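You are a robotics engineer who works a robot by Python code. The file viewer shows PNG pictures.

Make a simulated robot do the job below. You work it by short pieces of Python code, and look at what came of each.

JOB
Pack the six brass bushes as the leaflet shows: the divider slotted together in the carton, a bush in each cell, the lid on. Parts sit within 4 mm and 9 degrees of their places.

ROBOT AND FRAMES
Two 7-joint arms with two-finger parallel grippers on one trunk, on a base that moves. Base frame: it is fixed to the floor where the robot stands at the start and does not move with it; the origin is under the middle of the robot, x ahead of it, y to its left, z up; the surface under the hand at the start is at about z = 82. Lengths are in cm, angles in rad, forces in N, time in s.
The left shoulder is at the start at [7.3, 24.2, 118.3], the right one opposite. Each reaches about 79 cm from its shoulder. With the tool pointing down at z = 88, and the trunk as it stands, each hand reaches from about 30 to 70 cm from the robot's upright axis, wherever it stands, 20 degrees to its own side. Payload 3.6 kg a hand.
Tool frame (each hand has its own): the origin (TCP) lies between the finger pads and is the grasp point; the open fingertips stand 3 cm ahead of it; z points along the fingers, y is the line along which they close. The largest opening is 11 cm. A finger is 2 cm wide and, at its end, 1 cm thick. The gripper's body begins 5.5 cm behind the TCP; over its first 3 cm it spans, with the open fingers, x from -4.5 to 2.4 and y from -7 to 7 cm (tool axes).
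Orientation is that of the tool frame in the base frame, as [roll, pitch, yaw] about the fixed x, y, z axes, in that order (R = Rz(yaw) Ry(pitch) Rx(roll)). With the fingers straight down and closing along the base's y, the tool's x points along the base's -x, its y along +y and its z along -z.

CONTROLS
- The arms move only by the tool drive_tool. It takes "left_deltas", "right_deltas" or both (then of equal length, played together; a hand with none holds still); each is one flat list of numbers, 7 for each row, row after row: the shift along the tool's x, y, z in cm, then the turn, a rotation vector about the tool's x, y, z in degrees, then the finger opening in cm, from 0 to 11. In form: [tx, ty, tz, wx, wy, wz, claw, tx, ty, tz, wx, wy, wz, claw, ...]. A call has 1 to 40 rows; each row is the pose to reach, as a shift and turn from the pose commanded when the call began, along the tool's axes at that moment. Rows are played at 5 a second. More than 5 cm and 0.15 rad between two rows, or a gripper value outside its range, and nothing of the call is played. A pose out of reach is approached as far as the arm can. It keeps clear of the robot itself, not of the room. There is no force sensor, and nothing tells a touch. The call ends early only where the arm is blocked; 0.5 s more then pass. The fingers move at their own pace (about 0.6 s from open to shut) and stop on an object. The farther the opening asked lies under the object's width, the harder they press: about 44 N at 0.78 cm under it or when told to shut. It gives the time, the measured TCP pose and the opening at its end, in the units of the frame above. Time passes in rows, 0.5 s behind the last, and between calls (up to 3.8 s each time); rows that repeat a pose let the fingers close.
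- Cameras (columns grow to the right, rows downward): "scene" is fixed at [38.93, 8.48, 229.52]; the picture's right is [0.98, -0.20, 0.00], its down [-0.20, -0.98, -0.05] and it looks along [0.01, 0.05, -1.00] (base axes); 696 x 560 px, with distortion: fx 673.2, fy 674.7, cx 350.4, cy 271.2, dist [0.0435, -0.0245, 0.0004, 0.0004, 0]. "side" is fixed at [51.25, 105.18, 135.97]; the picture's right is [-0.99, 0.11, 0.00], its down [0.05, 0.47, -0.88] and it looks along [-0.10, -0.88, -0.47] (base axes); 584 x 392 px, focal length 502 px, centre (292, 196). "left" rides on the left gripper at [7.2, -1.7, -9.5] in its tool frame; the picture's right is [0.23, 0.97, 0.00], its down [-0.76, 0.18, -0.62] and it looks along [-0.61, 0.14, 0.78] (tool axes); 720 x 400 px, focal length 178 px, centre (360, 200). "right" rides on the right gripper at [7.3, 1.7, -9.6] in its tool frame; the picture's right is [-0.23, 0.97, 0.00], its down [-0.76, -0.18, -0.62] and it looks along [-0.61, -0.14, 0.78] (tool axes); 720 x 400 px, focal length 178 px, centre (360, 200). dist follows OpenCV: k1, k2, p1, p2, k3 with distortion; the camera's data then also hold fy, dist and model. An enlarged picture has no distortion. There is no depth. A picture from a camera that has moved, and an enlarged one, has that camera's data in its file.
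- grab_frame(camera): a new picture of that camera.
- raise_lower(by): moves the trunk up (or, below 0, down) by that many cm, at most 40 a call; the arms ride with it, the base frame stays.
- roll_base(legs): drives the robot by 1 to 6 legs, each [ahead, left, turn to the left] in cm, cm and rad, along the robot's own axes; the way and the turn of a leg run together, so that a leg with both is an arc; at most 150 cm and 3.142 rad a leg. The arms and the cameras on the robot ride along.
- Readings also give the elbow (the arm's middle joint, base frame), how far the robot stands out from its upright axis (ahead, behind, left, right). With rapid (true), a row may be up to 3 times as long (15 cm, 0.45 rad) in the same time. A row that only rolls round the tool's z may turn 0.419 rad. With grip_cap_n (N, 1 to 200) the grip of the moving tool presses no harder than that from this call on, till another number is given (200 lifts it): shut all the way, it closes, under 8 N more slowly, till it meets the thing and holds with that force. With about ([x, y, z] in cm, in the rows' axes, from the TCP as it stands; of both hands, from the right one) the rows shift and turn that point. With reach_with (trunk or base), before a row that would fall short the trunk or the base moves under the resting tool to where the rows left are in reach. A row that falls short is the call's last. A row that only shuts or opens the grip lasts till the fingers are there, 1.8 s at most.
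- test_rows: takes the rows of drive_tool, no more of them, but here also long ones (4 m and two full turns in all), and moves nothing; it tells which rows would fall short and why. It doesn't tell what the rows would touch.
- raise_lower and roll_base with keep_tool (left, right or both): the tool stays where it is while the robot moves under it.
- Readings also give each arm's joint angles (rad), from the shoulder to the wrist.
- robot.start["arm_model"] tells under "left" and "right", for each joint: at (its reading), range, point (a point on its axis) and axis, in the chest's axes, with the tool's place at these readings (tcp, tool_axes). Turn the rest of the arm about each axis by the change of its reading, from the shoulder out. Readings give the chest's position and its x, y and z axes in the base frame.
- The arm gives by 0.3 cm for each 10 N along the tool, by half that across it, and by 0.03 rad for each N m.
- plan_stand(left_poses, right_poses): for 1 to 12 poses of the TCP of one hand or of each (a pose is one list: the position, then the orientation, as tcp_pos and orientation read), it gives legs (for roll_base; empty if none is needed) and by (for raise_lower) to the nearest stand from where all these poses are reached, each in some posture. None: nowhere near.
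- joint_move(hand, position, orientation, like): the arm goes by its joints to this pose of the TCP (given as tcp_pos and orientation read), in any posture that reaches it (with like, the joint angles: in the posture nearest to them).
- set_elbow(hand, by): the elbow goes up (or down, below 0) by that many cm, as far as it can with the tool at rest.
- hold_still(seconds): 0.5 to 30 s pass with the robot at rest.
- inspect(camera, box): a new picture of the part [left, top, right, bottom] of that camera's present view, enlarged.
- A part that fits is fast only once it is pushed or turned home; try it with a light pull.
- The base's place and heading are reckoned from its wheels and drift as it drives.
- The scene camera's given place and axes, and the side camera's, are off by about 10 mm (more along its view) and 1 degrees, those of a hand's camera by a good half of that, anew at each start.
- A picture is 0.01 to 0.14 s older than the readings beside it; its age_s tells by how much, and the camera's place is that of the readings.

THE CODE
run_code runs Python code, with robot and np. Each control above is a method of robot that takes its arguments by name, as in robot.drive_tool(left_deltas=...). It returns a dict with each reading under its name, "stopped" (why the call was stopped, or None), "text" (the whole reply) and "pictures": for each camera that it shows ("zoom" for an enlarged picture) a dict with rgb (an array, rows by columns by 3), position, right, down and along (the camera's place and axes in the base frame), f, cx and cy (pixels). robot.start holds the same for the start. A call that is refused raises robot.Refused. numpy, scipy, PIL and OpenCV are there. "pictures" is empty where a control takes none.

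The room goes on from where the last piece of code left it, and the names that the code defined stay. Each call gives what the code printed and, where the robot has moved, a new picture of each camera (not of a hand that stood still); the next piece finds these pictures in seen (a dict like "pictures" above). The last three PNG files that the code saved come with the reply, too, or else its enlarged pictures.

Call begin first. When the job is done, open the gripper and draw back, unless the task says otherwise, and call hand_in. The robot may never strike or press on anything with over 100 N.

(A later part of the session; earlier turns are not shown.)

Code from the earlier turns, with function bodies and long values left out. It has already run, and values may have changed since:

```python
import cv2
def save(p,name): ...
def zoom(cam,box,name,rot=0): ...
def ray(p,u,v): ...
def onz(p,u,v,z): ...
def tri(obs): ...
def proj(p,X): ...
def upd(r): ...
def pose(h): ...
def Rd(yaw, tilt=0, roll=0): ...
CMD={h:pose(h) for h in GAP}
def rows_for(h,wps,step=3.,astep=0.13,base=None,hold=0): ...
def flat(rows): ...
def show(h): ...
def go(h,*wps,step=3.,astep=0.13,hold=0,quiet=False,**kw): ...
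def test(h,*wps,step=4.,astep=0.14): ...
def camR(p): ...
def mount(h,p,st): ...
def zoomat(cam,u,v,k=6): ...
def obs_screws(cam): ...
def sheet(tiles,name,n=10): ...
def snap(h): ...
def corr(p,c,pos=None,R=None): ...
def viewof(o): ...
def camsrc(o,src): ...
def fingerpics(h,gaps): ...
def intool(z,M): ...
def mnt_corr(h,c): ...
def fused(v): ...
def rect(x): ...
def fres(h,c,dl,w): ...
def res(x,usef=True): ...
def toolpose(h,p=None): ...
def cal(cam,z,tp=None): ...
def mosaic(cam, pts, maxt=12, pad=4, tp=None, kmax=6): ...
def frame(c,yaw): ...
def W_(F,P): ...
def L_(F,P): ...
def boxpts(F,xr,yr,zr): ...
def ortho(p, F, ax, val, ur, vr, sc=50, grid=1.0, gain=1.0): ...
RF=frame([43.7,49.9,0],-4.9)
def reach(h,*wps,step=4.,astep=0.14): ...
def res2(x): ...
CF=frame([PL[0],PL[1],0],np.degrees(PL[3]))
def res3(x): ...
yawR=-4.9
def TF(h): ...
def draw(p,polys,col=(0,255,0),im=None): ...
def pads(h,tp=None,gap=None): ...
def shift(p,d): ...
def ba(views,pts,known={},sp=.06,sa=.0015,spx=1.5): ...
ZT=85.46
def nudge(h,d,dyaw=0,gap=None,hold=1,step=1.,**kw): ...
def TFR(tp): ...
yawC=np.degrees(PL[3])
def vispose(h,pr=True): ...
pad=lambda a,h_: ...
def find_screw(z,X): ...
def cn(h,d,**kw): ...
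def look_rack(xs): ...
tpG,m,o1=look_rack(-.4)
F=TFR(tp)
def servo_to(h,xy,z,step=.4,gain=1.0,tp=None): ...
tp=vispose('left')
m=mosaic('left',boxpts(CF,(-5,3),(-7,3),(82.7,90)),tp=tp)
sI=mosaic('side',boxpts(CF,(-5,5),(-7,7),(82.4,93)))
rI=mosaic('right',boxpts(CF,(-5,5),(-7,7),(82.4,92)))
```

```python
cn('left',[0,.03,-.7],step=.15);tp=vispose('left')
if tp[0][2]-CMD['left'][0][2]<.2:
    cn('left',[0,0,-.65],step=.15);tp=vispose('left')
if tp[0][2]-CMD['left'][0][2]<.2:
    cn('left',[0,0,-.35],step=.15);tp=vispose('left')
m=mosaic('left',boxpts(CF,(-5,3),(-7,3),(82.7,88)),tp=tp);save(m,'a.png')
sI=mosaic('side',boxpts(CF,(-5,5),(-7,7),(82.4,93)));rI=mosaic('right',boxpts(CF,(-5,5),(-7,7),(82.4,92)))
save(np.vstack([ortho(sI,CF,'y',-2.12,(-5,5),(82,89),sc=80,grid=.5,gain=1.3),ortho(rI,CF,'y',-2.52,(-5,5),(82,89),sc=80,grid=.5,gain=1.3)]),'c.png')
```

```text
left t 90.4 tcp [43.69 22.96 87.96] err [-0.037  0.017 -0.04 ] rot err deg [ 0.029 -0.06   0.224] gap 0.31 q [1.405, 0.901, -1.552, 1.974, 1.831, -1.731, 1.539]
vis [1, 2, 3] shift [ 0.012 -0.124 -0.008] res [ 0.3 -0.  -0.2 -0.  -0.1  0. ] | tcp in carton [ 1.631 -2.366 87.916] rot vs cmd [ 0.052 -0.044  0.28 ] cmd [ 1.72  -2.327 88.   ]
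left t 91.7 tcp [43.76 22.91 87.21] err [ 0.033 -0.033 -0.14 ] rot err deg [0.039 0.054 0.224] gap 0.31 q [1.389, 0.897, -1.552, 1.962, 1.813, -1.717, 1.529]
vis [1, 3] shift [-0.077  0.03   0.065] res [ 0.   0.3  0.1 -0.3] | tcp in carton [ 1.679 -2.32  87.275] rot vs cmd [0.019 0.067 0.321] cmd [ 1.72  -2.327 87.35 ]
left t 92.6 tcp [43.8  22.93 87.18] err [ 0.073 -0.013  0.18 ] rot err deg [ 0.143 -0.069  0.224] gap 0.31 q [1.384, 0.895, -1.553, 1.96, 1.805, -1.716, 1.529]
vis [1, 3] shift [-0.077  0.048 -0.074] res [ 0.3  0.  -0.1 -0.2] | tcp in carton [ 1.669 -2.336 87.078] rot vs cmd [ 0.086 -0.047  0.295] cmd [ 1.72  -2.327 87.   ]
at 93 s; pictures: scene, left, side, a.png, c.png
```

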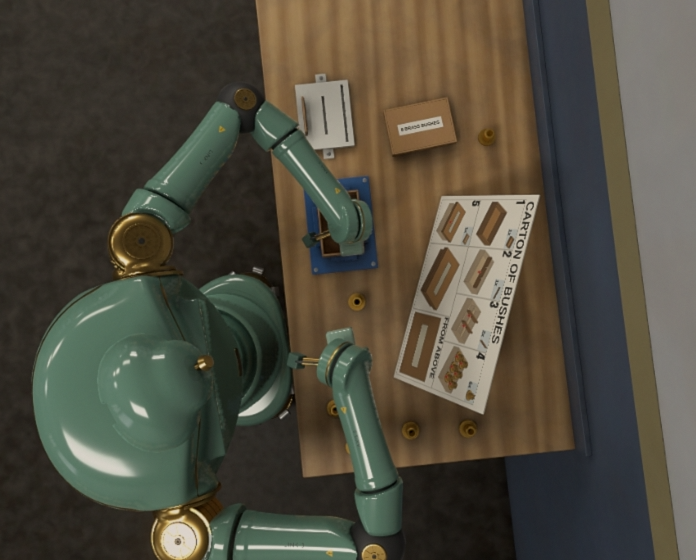

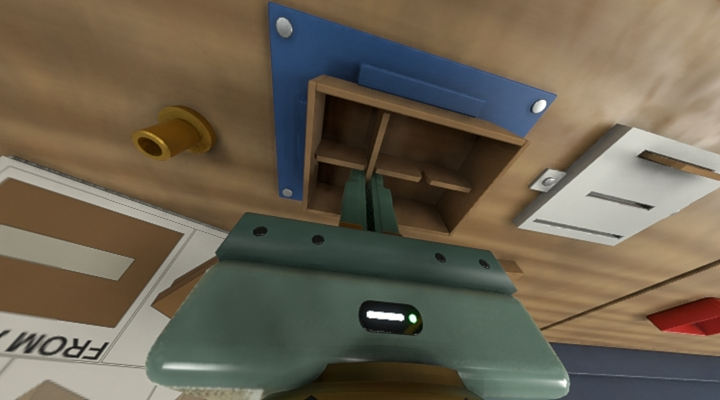

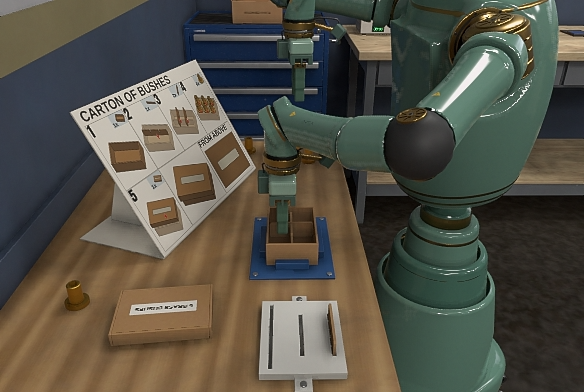

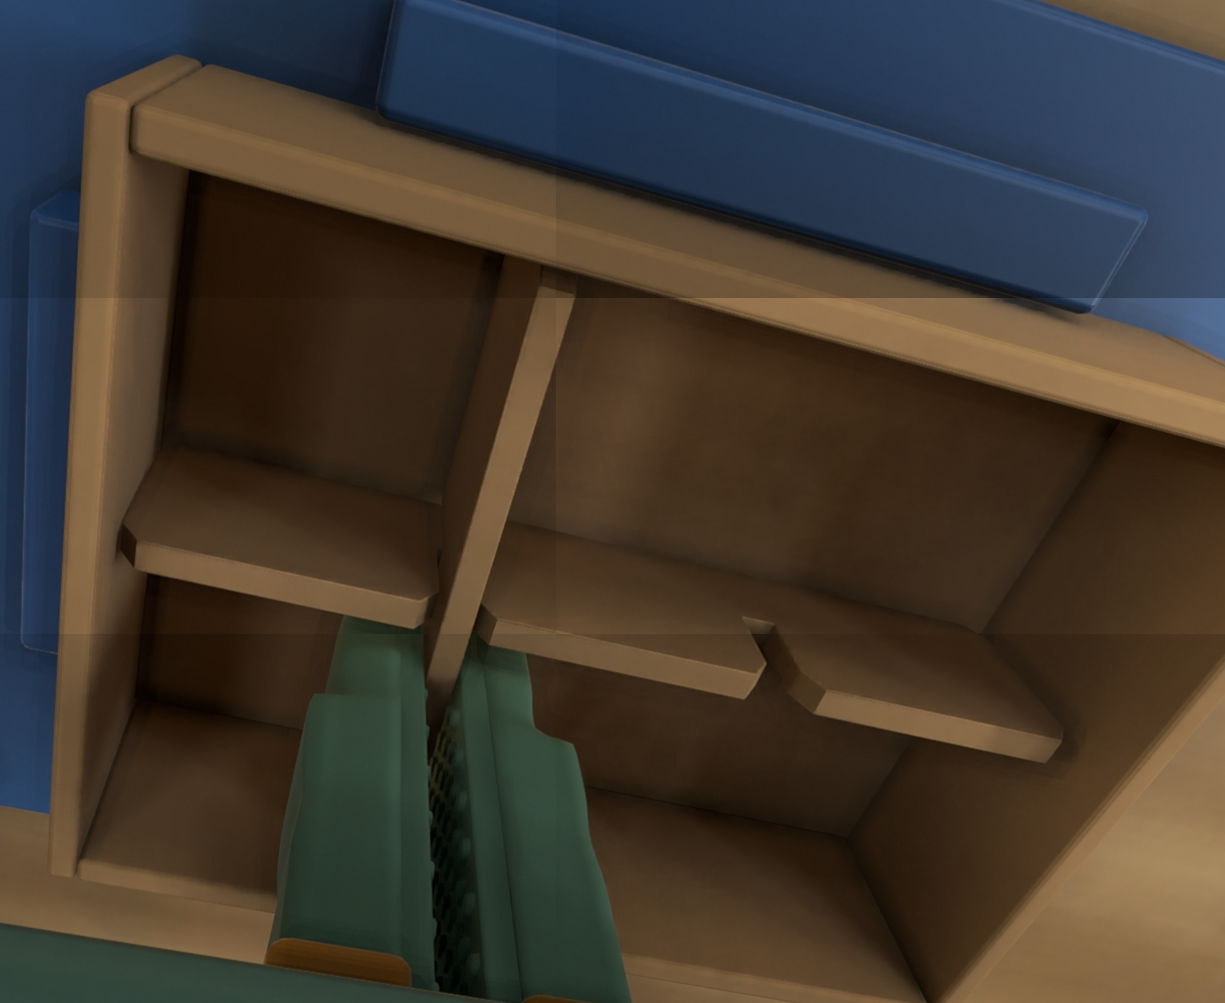

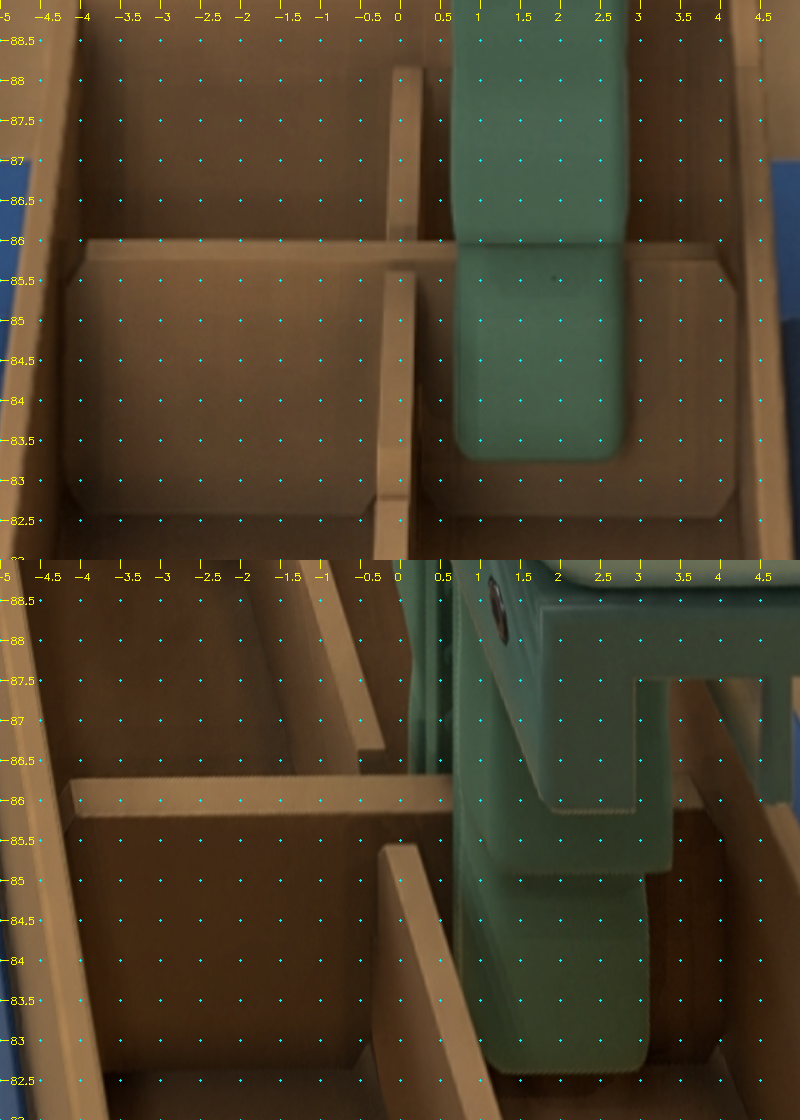

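```python
cn('left',[0,0,-.15],step=.15);tp=vispose('left')
cn('left',[0,0,.25],hold=0,quiet=True)
cn('left',[0,0,0],gap=0.8,hold=1,quiet=True)
cn('left',[0,0,0],gap=1.4,hold=1)
cn('left',[0,0,6],step=1.0);tp=vispose('left')
m=mosaic('left',boxpts(CF,(-5,5),(-7,7),(82.7,87)),tp=tp);save(ortho(m,CF,'z',85.87,(-5,5),(-7.5,7.5),sc=70,grid=.5,gain=1.3),'a.png')
PM=W_(RF,[-4.89+.03,0.48-1.75,0])
go('left',(W_(CF,[1.7,-2,95]),None,2.0),(PM+[0,0,94],Rd(yawR-90),2.0),(PM+[0,0,88.8],None,None,1.5),(PM+[0,0,86.62],None,None,.7),hold=1)
tp,m,o=look_rack(-4.9);save(o,'b.png')
```

```text
left t 93.3 tcp [43.8  22.93 87.18] err [ 0.073 -0.013  0.33 ] rot err deg [ 0.029 -0.06   0.224] gap 0.31 q [1.384, 0.895, -1.552, 1.96, 1.805, -1.714, 1.525]
vis [1, 3] shift [-0.079  0.048 -0.076] res [ 0.2 -0.  -0.  -0.2] | tcp in carton [ 1.667 -2.334 87.076] rot vs cmd [-0.007 -0.041  0.274] cmd [ 1.72  -2.327 86.85 ]
left t 95.4 tcp [43.76 22.78 87.11] err [ 0.033 -0.163  0.01 ] rot err deg [0.039 0.054 0.224] gap 1.38 q [1.384, 0.894, -1.553, 1.958, 1.806, -1.712, 1.525]
left t 97.2 tcp [43.75 23.05 93.22] err [0.023 0.107 0.12 ] rot err deg [0.039 0.054 0.224] gap 1.38 q [1.529, 0.923, -1.538, 2.021, 1.991, -1.831, 1.597]
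vis [1, 2, 3] shift [-0.09  -0.055 -0.055] res [ 0.3 -0.1 -0.1 -0.2 -0.2  0.1] | tcp in carton [ 1.661 -2.269 93.085] rot vs cmd [-0.036  0.112  0.247] cmd [ 1.72  -2.327 93.1  ]
left t 102.2 tcp [38.66 49.14 86.6 ] err [-0.089  0.09  -0.02 ] rot err deg [-0.049  0.096  0.041] gap 2.0 q [1.166, 1.487, -1.386, 1.796, 1.859, -1.45, -0.909]
tool in rack [-4.921 -1.19  86.632] [-0.041  0.05   0.043]
at 102 s; pictures: scene, left, side, a.png, b.png
```

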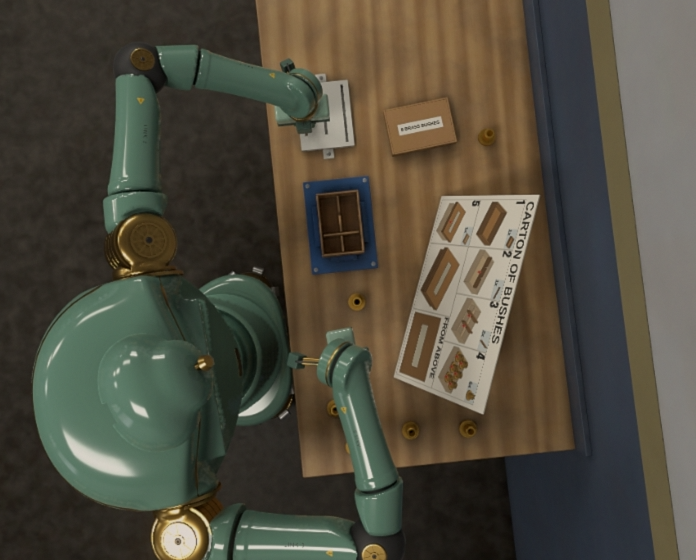

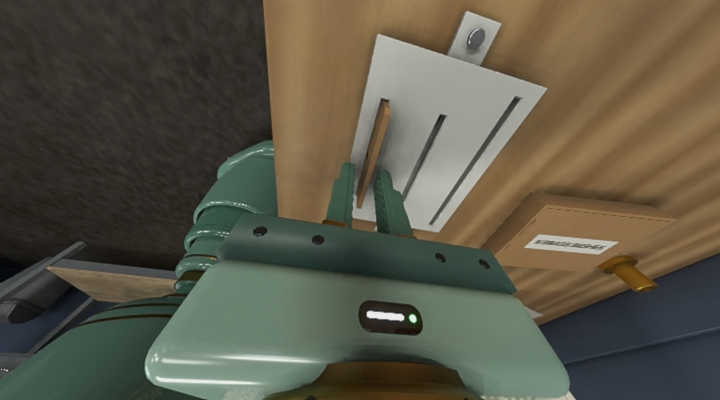

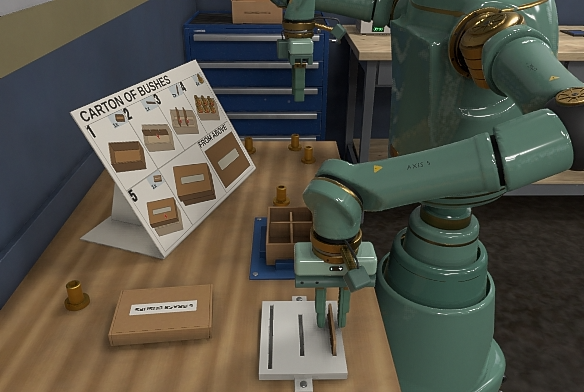

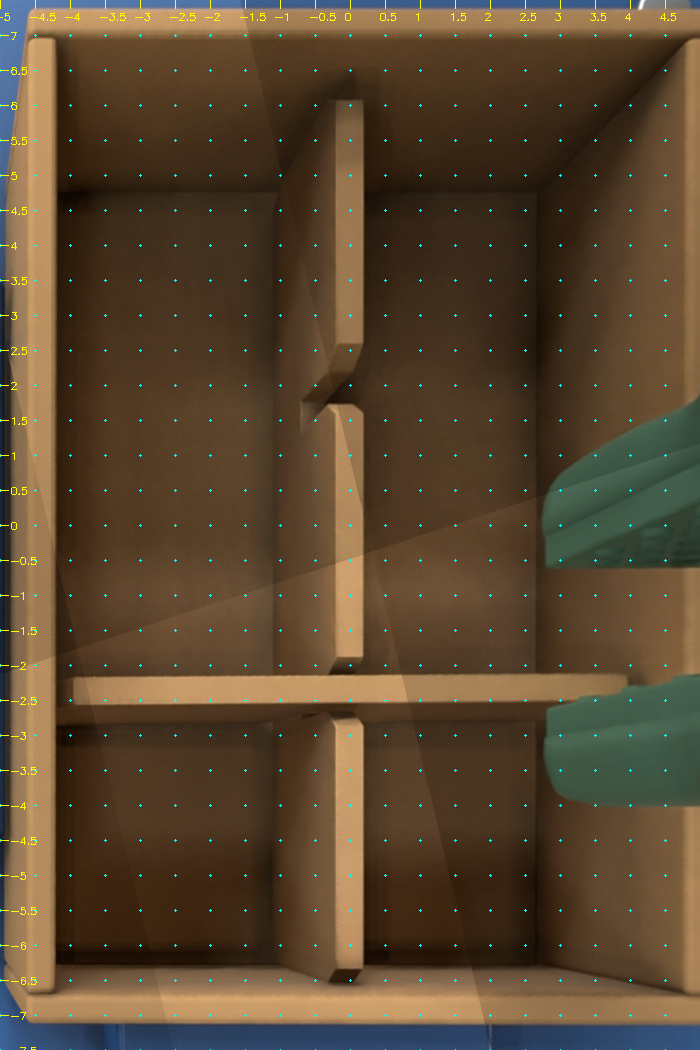

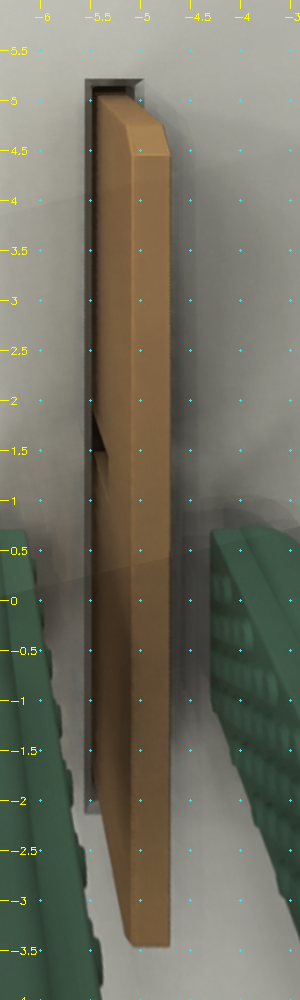

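```python
nudge('left',[0,0,0],gap=1.0,quiet=True)
nudge('left',[0,0,0],gap=0,hold=2)
tpG,m,o1=look_rack(-4.9)
nudge('left',[0,0,1.5],step=.5,hold=0,quiet=True);nudge('left',[0,0,7],step=2,quiet=True)
go('left',(W_(CF,[1.74,2.10,95.5]),Rd(yawC)),(W_(CF,[1.74,2.10,91.8]),None,None,1.5),hold=1)
tp=vispose('left');F=TFR(tp)
m=mosaic('left',boxpts(CF,(-5,5),(-4,7),(82.7,91)),tp=tp)
save(np.hstack([o1,ortho(m,F,'z',ZT,(-6.4,-3.4),(-4,6),sc=100,grid=.5),ortho(m,CF,'z',85.87,(-5,5),(-3,7),sc=100,grid=.5)]),'b.png')
sI=mosaic('side',boxpts(CF,(-5,5),(-7,7),(82.4,93)))
save(ortho(sI,CF,'y',2.3,(-5,5),(84,92),sc=80,grid=.5,gain=1.3),'c.png')
```

```text
left t 104.3 tcp [38.65 49.15 86.62] err [-0.099  0.1    0.   ] rot err deg [-0.097  0.215 -0.016] gap 0.3 q [1.166, 1.487, -1.386, 1.796, 1.861, -1.454, -0.911]
tool in rack [-4.935 -1.18  86.651] [-0.059  0.147 -0.004]
left t 110.0 tcp [44.1  27.38 91.66] err [-0.03   0.029 -0.14 ] rot err deg [-0.257  0.08  -0.222] gap 0.3 q [1.433, 1.025, -1.468, 1.988, 1.95, -1.812, 1.442]
vis [0, 1, 3] shift [-0.04   0.034  0.003] res [ 0.3 -0.4 -0.1  0.2  0.   0. ] | tcp in carton [ 1.631  2.14  91.704] rot vs cmd [-0.189  0.106 -0.152] cmd [ 1.74  2.1  91.8 ]
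at 110 s; pictures: scene, left, side, b.png, c.png
```

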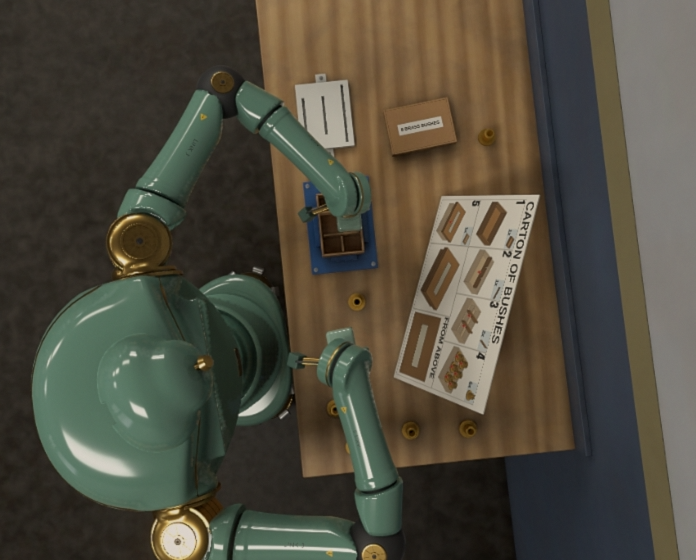

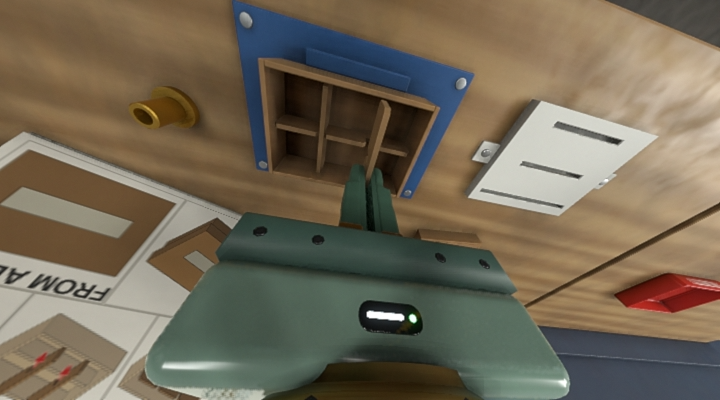

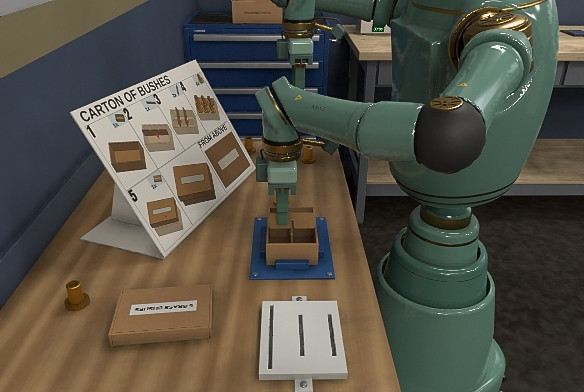

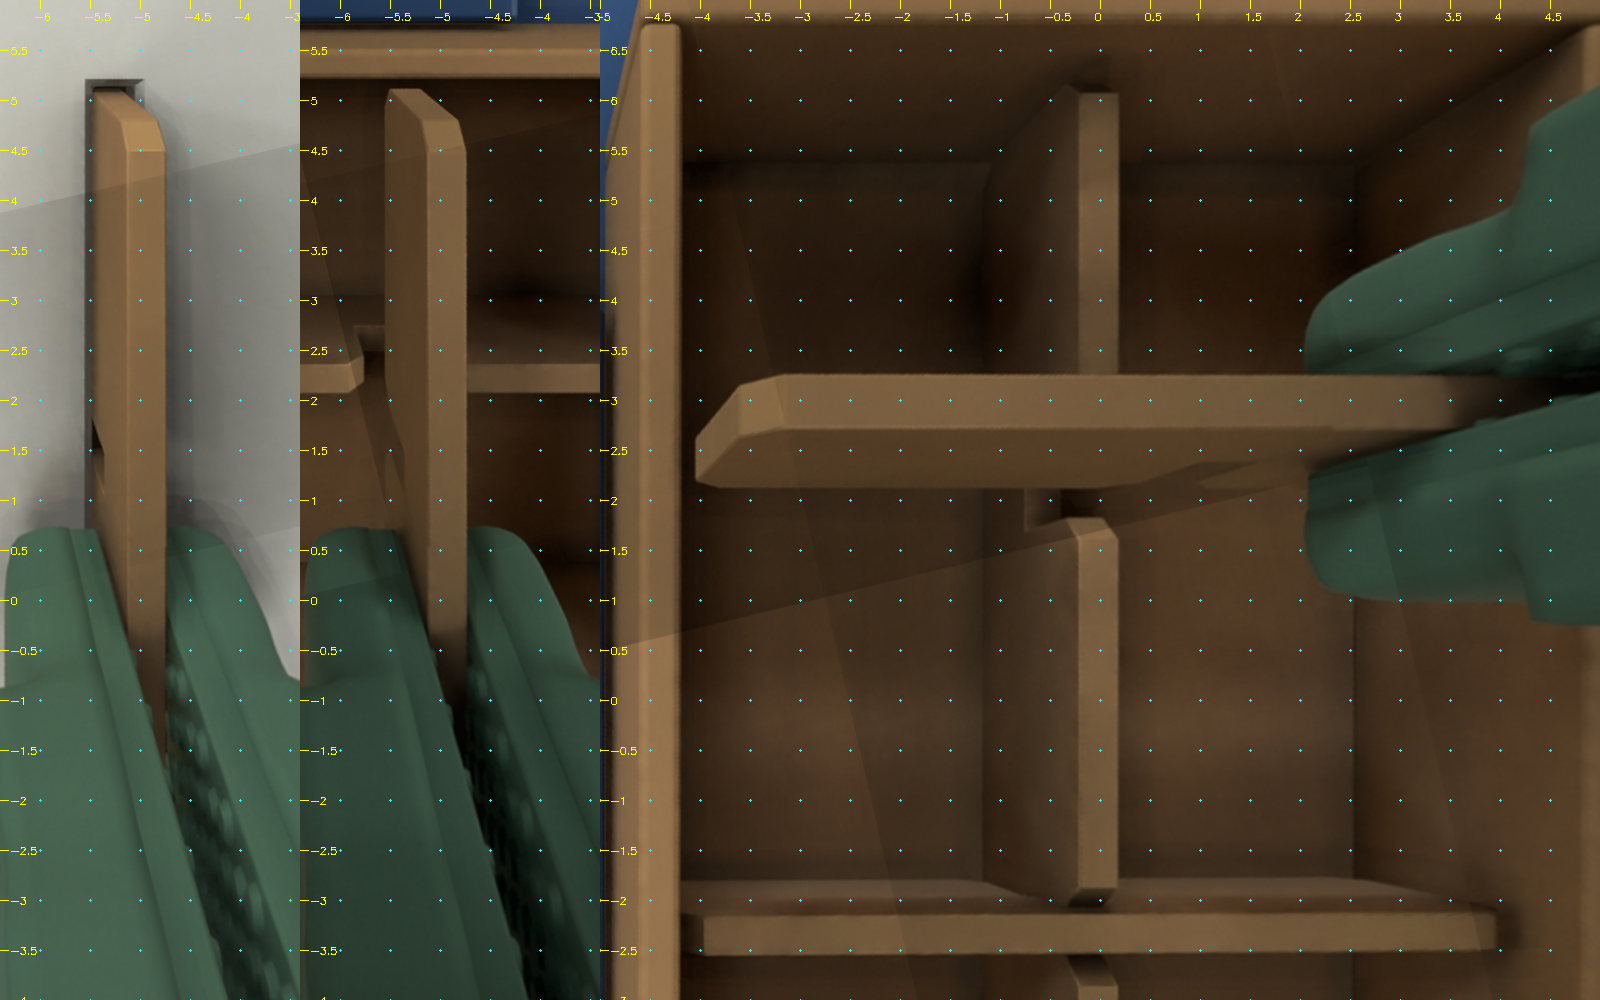

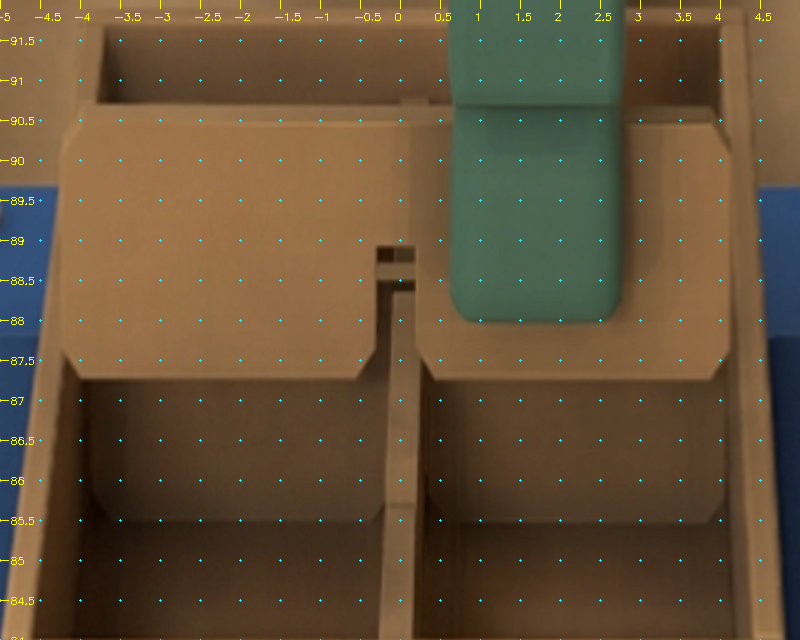

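```python
tgt=np.array([1.71,2.11])
for z,g in[(91.35,1.),(90.5,.7),(89.4,.5),(88.75,.5),(88.0,.3),(87.3,0),(86.85,0)]:
    tp=servo_to('left',tgt,z,step=.3 if z>88.5 else .15,gain=g,tp=tp)
    if tp[0][2]-z>.2 and z>87: print('resisted');break
m=mosaic('left',boxpts(CF,(-5,3),(-4,7),(82.7,88)),tp=tp);save(m,'a.png')
sI=mosaic('side',boxpts(CF,(-5,5),(-7,7),(82.4,93)))
save(ortho(sI,CF,'y',2.3,(-5,5),(82,90),sc=80,grid=.5,gain=1.3),'c.png')
```

```text
left t 110.7 tcp [44.22 27.4  91.53] err [0.013 0.086 0.18 ] rot err deg [-0.247  0.195 -0.222] gap 0.3 q [1.424, 1.021, -1.468, 1.981, 1.939, -1.805, 1.435]
vis [0, 3] shift [-0.076  0.016 -0.078] res [ 0.6 -0.3 -0.3 -0. ] | tcp in carton [ 1.734  2.143 91.386] rot vs cmd [-0.171  0.223 -0.133] cmd [ 1.819  2.07  91.35 ]
left t 111.7 tcp [44.19 27.36 90.39] err [ 0.002  0.068 -0.11 ] rot err deg [-0.247  0.194 -0.107] gap 0.3 q [1.403, 1.018, -1.47, 1.972, 1.911, -1.784, 1.424]
vis [0, 3] shift [-0.036  0.025  0.015] res [-0.   0.   0.1 -0.1] | tcp in carton [ 1.72   2.146 90.454] rot vs cmd [-0.213  0.22  -0.085] cmd [ 1.803  2.046 90.5  ]
left t 112.9 tcp [44.22 27.31 89.36] err [ 0.039  0.035 -0.04 ] rot err deg [-0.247  0.195 -0.222] gap 0.3 q [1.377, 1.009, -1.473, 1.962, 1.878, -1.761, 1.41]
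vis [3] shift [-0.083  0.064  0.024] res [ 0.2 -0.1] | tcp in carton [ 1.712  2.067 89.364] rot vs cmd [-0.189  0.215 -0.183] cmd [ 1.798  2.028 89.4  ]
left t 114.0 tcp [44.21 27.23 88.9 ] err [ 0.028 -0.066  0.15 ] rot err deg [-0.257  0.08  -0.222] gap 0.3 q [1.363, 1.004, -1.475, 1.953, 1.857, -1.745, 1.403]
vis [3] shift [-0.042 -0.026 -0.015] res [-0.1 -0.1] | tcp in carton [ 1.751  1.986 88.81 ] rot vs cmd [-0.236  0.108 -0.171] cmd [ 1.797  2.05  88.75 ]
left t 115.5 tcp [44.18 27.24 87.97] err [ 0.007 -0.094 -0.03 ] rot err deg [-0.247  0.195 -0.222] gap 0.3 q [1.346, 1.002, -1.477, 1.943, 1.836, -1.73, 1.391]
vis [3] shift [-0.022  0.061  0.027] res [0.1 0. ] | tcp in carton [ 1.765  2.068 88.021] rot vs cmd [-0.171  0.223 -0.141] cmd [ 1.784  2.087 88.   ]
left t 116.9 tcp [44.13 27.31 87.21] err [-0.043 -0.024 -0.09 ] rot err deg [-0.257  0.08  -0.222] gap 0.3 q [1.328, 0.998, -1.478, 1.934, 1.815, -1.712, 1.381]
vis [3] shift [-0.072 -0.01  -0.007] res [-0.  -0.1] | tcp in carton [ 1.728  2.106 87.255] rot vs cmd [-0.212  0.094 -0.152] cmd [ 1.784  2.087 87.3  ]
left t 118.0 tcp [44.19 27.39 87.26] err [0.017 0.056 0.41 ] rot err deg [-0.262  0.023 -0.222] gap 0.3 q [1.323, 0.997, -1.477, 1.93, 1.808, -1.707, 1.377]
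vis [3] shift [-0.023 -0.025 -0.015] res [-0.1 -0.1] | tcp in carton [ 1.758  2.084 87.177] rot vs cmd [-0.24   0.015 -0.169] cmd [ 1.784  2.087 86.85 ]
at 118 s; pictures: scene, left, side, a.png, c.png
```

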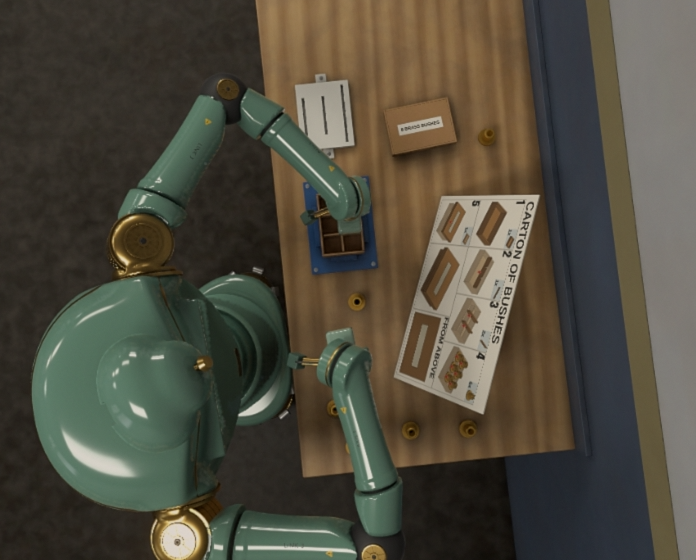

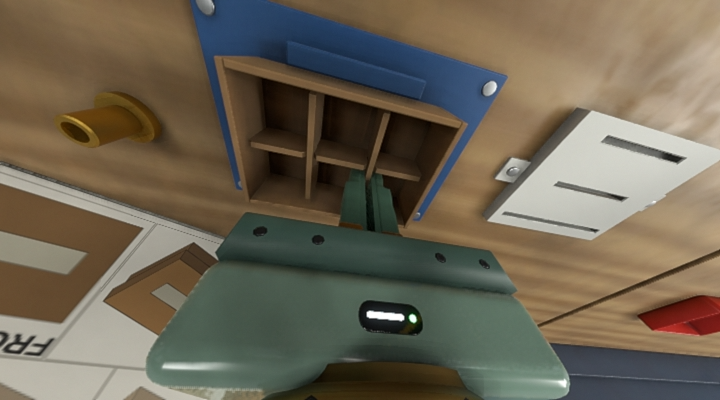

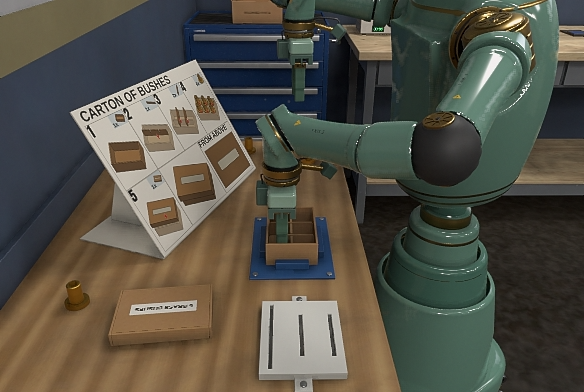

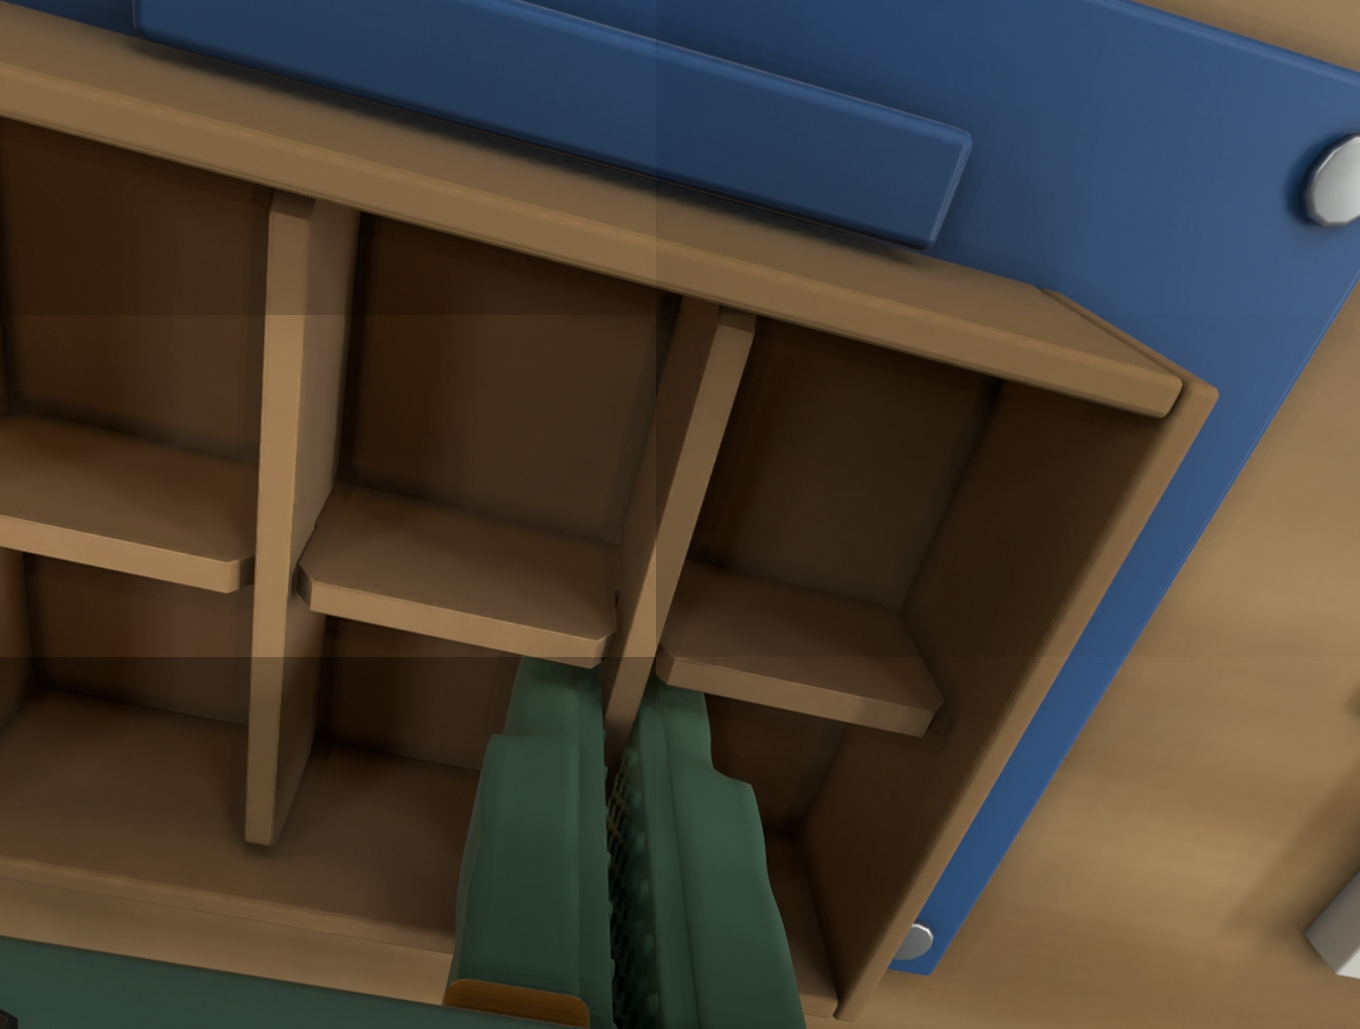

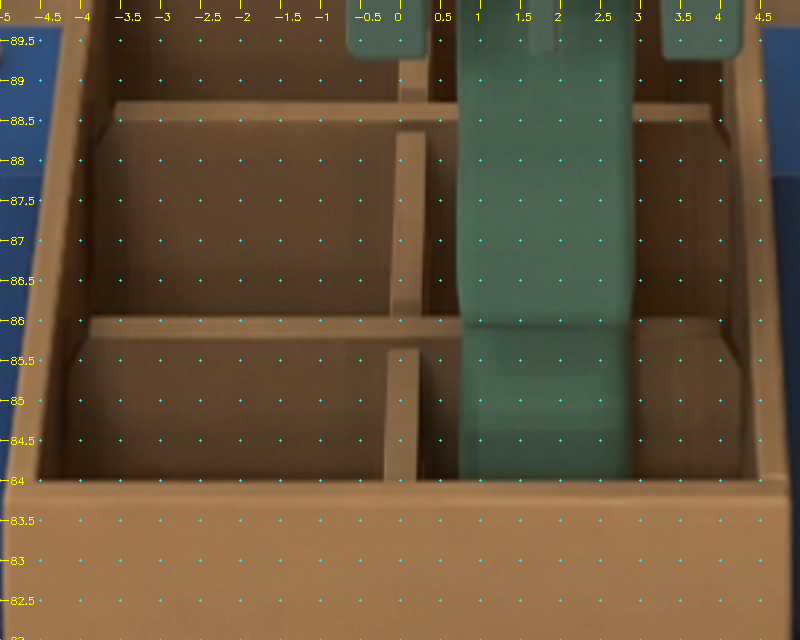

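```python
cn('left',[0,0,.33],hold=0,quiet=True)
cn('left',[0,0,0],gap=0.8,hold=1,quiet=True)
cn('left',[0,0,0],gap=1.4,hold=1,quiet=True)
cn('left',[0,0,5],step=1.0,hold=0,quiet=True)
go('right',([38,-12,108],Rd(0)),quiet=True)
go('left',(W_(CF,[4,0,95]),None,9),hold=1);tp=vispose('left')
m=mosaic('left',boxpts(CF,(-5,5),(-7,7),(82.7,87)),tp=tp);save(ortho(m,CF,'z',85.9,(-5,5),(-7.5,7.5),sc=70,grid=.5,gain=1.3),'a.png')
Sc=cal('scene',robot.grab_frame(camera='scene')['pictures']['scene'])
B=[onz(Sc,*uv,84) for uv in [(357,301),(335,408),(354,446),(412,430),(468,428),(487,136)]];print(np.array(B))
BF=frame([B[0][0],B[0][1],0],0)
b1=mosaic('left',boxpts(BF,(-3,3),(-3,3),(81.5,87)),tp=tp);save(b1,'b.png')
b2=mosaic('right',boxpts(BF,(-3,3),(-3,3),(81.5,87)));b3=mosaic('side',boxpts(BF,(-3,3),(-3,3),(81.5,87)));b4=mosaic('scene',boxpts(BF,(-3,3),(-3,3),(81.5,87)))
h_=max(b['rgb'].shape[0] for b in(b2,b3,b4));save(np.hstack([pad(b['rgb'],h_) for b in(b2,b3,b4)]),'c.png');print([b['rgb'].shape for b in(b2,b3,b4)])
```

```text
left t 123.9 tcp [46.16 25.05 95.06] err [-0.04  -0.013  0.06 ] rot err deg [0.235 0.325 0.064] gap 9.02 q [1.525, 0.927, -1.471, 1.92, 2.058, -1.902, 1.511]
vis [0, 1, 3] shift [-0.005 -0.017 -0.019] res [ 0.3  0.3 -0.  -0.3 -0.2  0. ] | tcp in carton [ 3.989 -0.04  95.06 ] rot vs cmd [ 0.222  0.3   -0.057] cmd [ 4.  0. 95.]
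[[ 42.639   7.803  84.   ]
 [ 33.447 -14.351  84.   ]
 [ 36.01  -23.212  84.   ]
 [ 49.192 -22.232  84.   ]
 [ 61.379 -24.113  84.   ]
 [ 78.357  38.693  84.   ]]
[(368, 414, 3), (263, 226, 3), (241, 241, 3)]
at 124 s; pictures: scene, right, left, side, a.png, b.png, c.png
```

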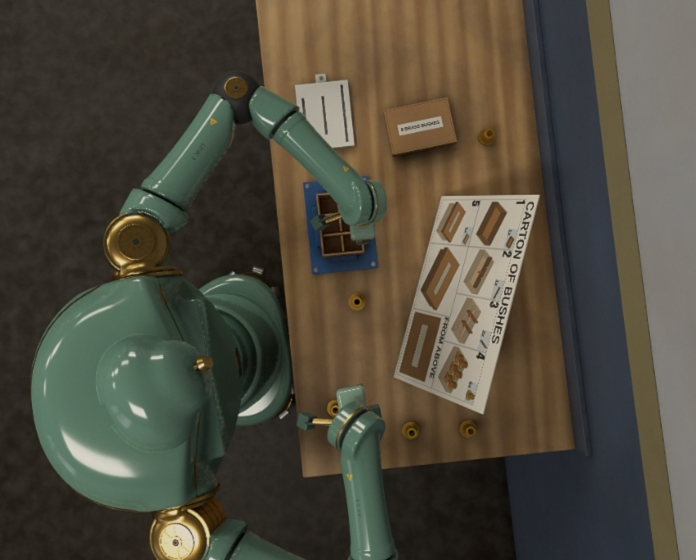

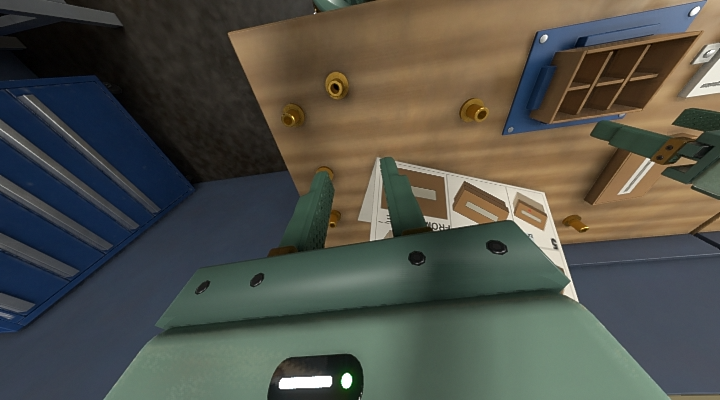

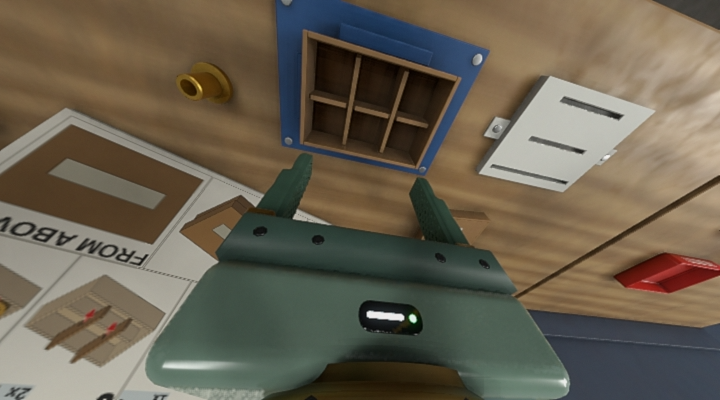

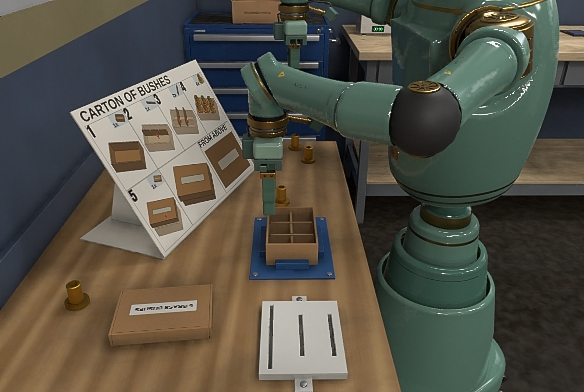

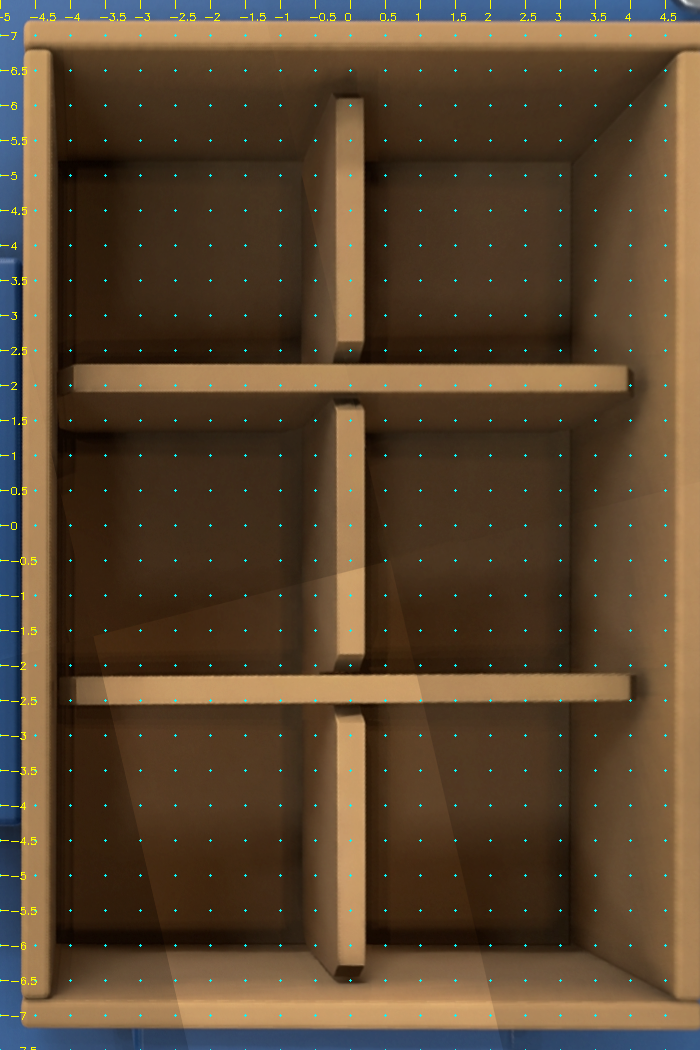

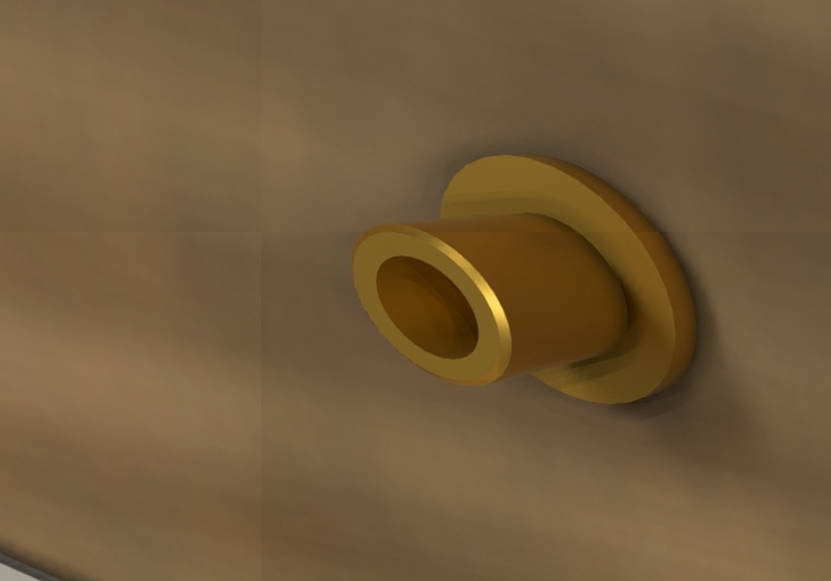

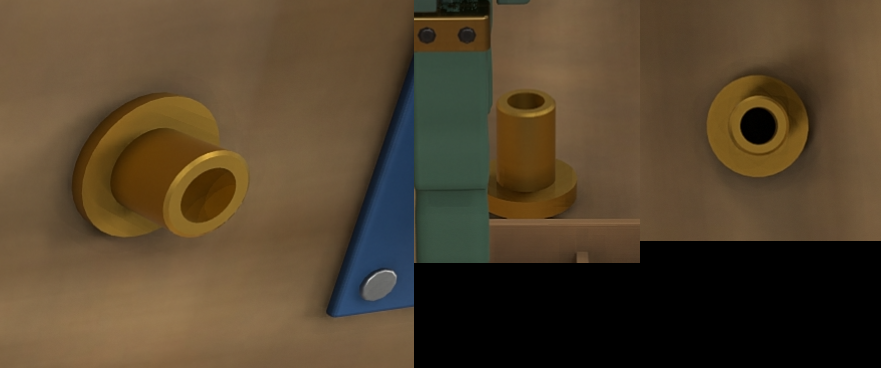

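```python
X,e=tri([(b1,427,307),(b2,209,195),(b3,526-414,101),(b4,758-640,125)]);print(X,e)
X,e=tri([(b1,427,307),(b2,209,195)]);print(X,e)
BF=frame([X[0],X[1],0],0)
save(np.vstack([np.hstack([ortho(b,BF,'z',z,(-2.5,2.5),(-2.5,2.5),sc=90,grid=.5) for z in(X[2],82.5,81.9)]) for b in(b1,b2)]),'a.png')
```

```text
[42.578  7.713 85.618] [0.16, 0.12, 0.18, 0.07]
[42.524  7.711 85.871] [0.01, 0.01]
at 124 s; pictures: a.png
```

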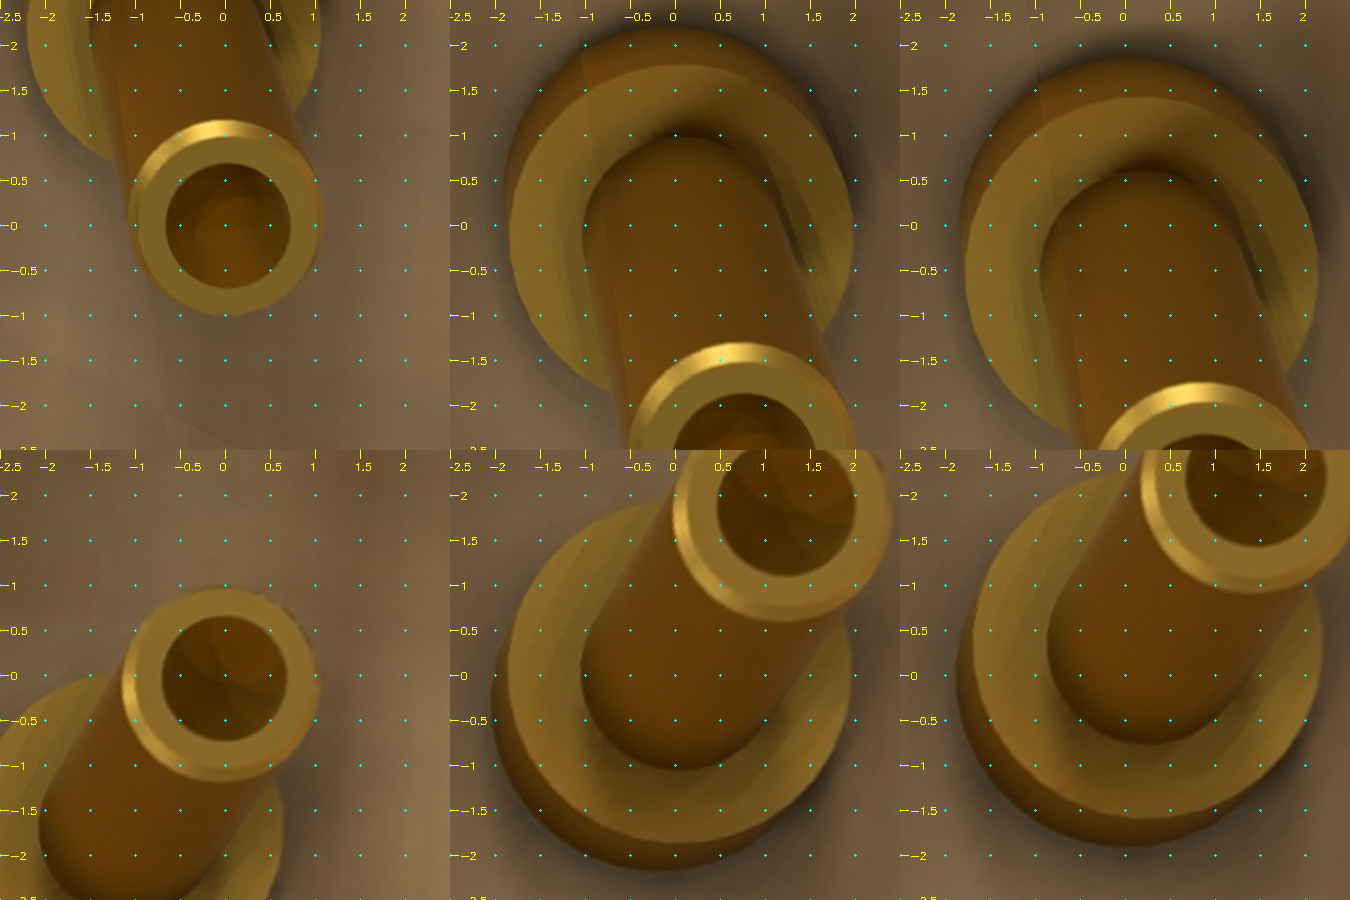

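```python
ZTAB=81.9;HB=3.9
def ringfit(p,F,z,c0,r,kind,rng=.6,sc=100):
    half=r+rng+.25;im=ortho(p,F,'z',z,(c0[0]-half,c0[0]+half),(c0[1]-half,c0[1]+half),sc=sc,grid=0).astype(np.float32)
    im=cv2.GaussianBlur(im,(0,0),1.2);R_,G_,B_=im[...,0],im[...,1],im[...,2]
    ok=cv2.erode(((R_>G_*1.03)&(R_>12)).astype(np.uint8),np.ones((9,9),np.uint8)).astype(np.float32)
    v=np.log(G_+8) if kind=='bore' else None
    gs=[(cv2.Sobel(c,cv2.CV_32F,1,0)*ok,cv2.Sobel(c,cv2.CV_32F,0,1)*ok) for c in([v] if kind=='bore' else [np.log(G_+8),np.log(B_+8)])]
    th=np.linspace(0,2*np.pi,120,endpoint=False);cs,sn=np.cos(th),np.sin(th)
    def score(cx,cy,rr):
        X=(cx[:,None]+rr*sc*cs).astype(np.float32);Y=(cy[:,None]+rr*sc*sn).astype(np.float32);t=0
        for gx,gy in gs:
            g=cv2.remap(gx,X,Y,cv2.INTER_LINEAR)*cs+cv2.remap(gy,X,Y,cv2.INTER_LINEAR)*sn
            t=t+(g if kind=='bore' else np.abs(g))
        return (np.sign(t)*np.sqrt(np.abs(t))).mean(1)
    n=half*sc;best=None
    g=np.arange(-rng*sc,rng*sc+1,2.);cx,cy=[a.ravel()+n for a in np.meshgrid(g,g)];s=score(cx,cy,r);i=s.argmax();c=(cx[i],cy[i])
    g=np.arange(-5,5.1,.5);dx,dy=[a.ravel() for a in np.meshgrid(g,g)]
    for rr in r+np.arange(-.04,.041,.005):
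        s=score(c[0]+dx,c[1]+dy,rr);i=s.argmax()
        if best is None or s[i]>best[0]: best=(s[i],c[0]+dx[i],c[1]+dy[i],rr)
    return np.array([c0[0]-half+best[1]/sc,c0[1]+half-best[2]/sc]),best[3],best[0]
WF=frame([0,0,0],0)
def circ(F,c,z,r):
    th=np.linspace(0,2*np.pi,60,endpoint=False);return W_(F,np.c_[c[0]+r*np.cos(th),c[1]+r*np.sin(th),0*th+z])
def see_bush(h,c0,F=WF,tp=None,rng=.6,z0=ZTAB,half=2.7):
    tp=TF(h) if tp is None else tp
    m=mosaic(h,boxpts(F,(c0[0]-half,c0[0]+half),(c0[1]-half,c0[1]+half),(z0,z0+4.2)),tp=tp)
    c,r,s=ringfit(m,F,z0+HB,c0,.695,'bore',rng);c2,r2,s2=ringfit(m,F,z0+.66,c,1.9,'fl',.35)
    print('bore',c,'r %.3f s %.2f'%(r,s),'flange',c2,'r %.3f s %.2f'%(r2,s2),'in tool',L_(tp,W_(F,[*c,z0+HB])),L_(tp,W_(F,[*c2,z0+.66])))
    return c,c2,draw(m,[circ(F,c,z0+HB,r),circ(F,c2,z0+.66,r2)]),m
for b in(b1,b2): print(ringfit(b,WF,85.8,X[:2],.695,'bore'),ringfit(b,WF,82.56,X[:2],1.9,'fl'))
def grasp_pose(c,yaw,off,z):
    R=Rd(yaw);return np.array([c[0],c[1],z])-R[:,0]*off,R
P,R=grasp_pose(X[:2],yawC-45,.6,90.5)
if reach('left',(P+[0,0,4],R),(P-[0,0,2.3],)):
    go('left',(P+[0,0,4.5],R,4.0),(P,None,None,1.5),hold=1)
    c,c2,im,m=see_bush('left',X[:2]);save(im,'a.png')
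```

```text
(array([42.569,  7.651]), np.float64(0.695), np.float64(1.0420254241329465)) (array([42.574,  7.641]), np.float64(1.9), np.float64(0.871320425743507))
(array([42.539,  7.721]), np.float64(0.69), np.float64(0.9844879363288989)) (array([42.549,  7.716]), np.float64(1.9049999999999998), np.float64(0.9835222188715312))
left t 126.5 tcp [42.78  7.26 90.34] err [-0.129  0.009 -0.16 ] rot err deg [ 0.234  0.077 -0.142] gap 4.02 q [1.424, 0.452, -1.52, 1.864, 1.916, -1.916, 1.152]
bore [42.459  7.736] r 0.695 s 0.73 flange [42.469  7.731] r 1.905 s 0.69 in tool [0.527 0.011 4.552] [0.501 0.013 7.792]
at 127 s; pictures: scene, left, side, a.png
```

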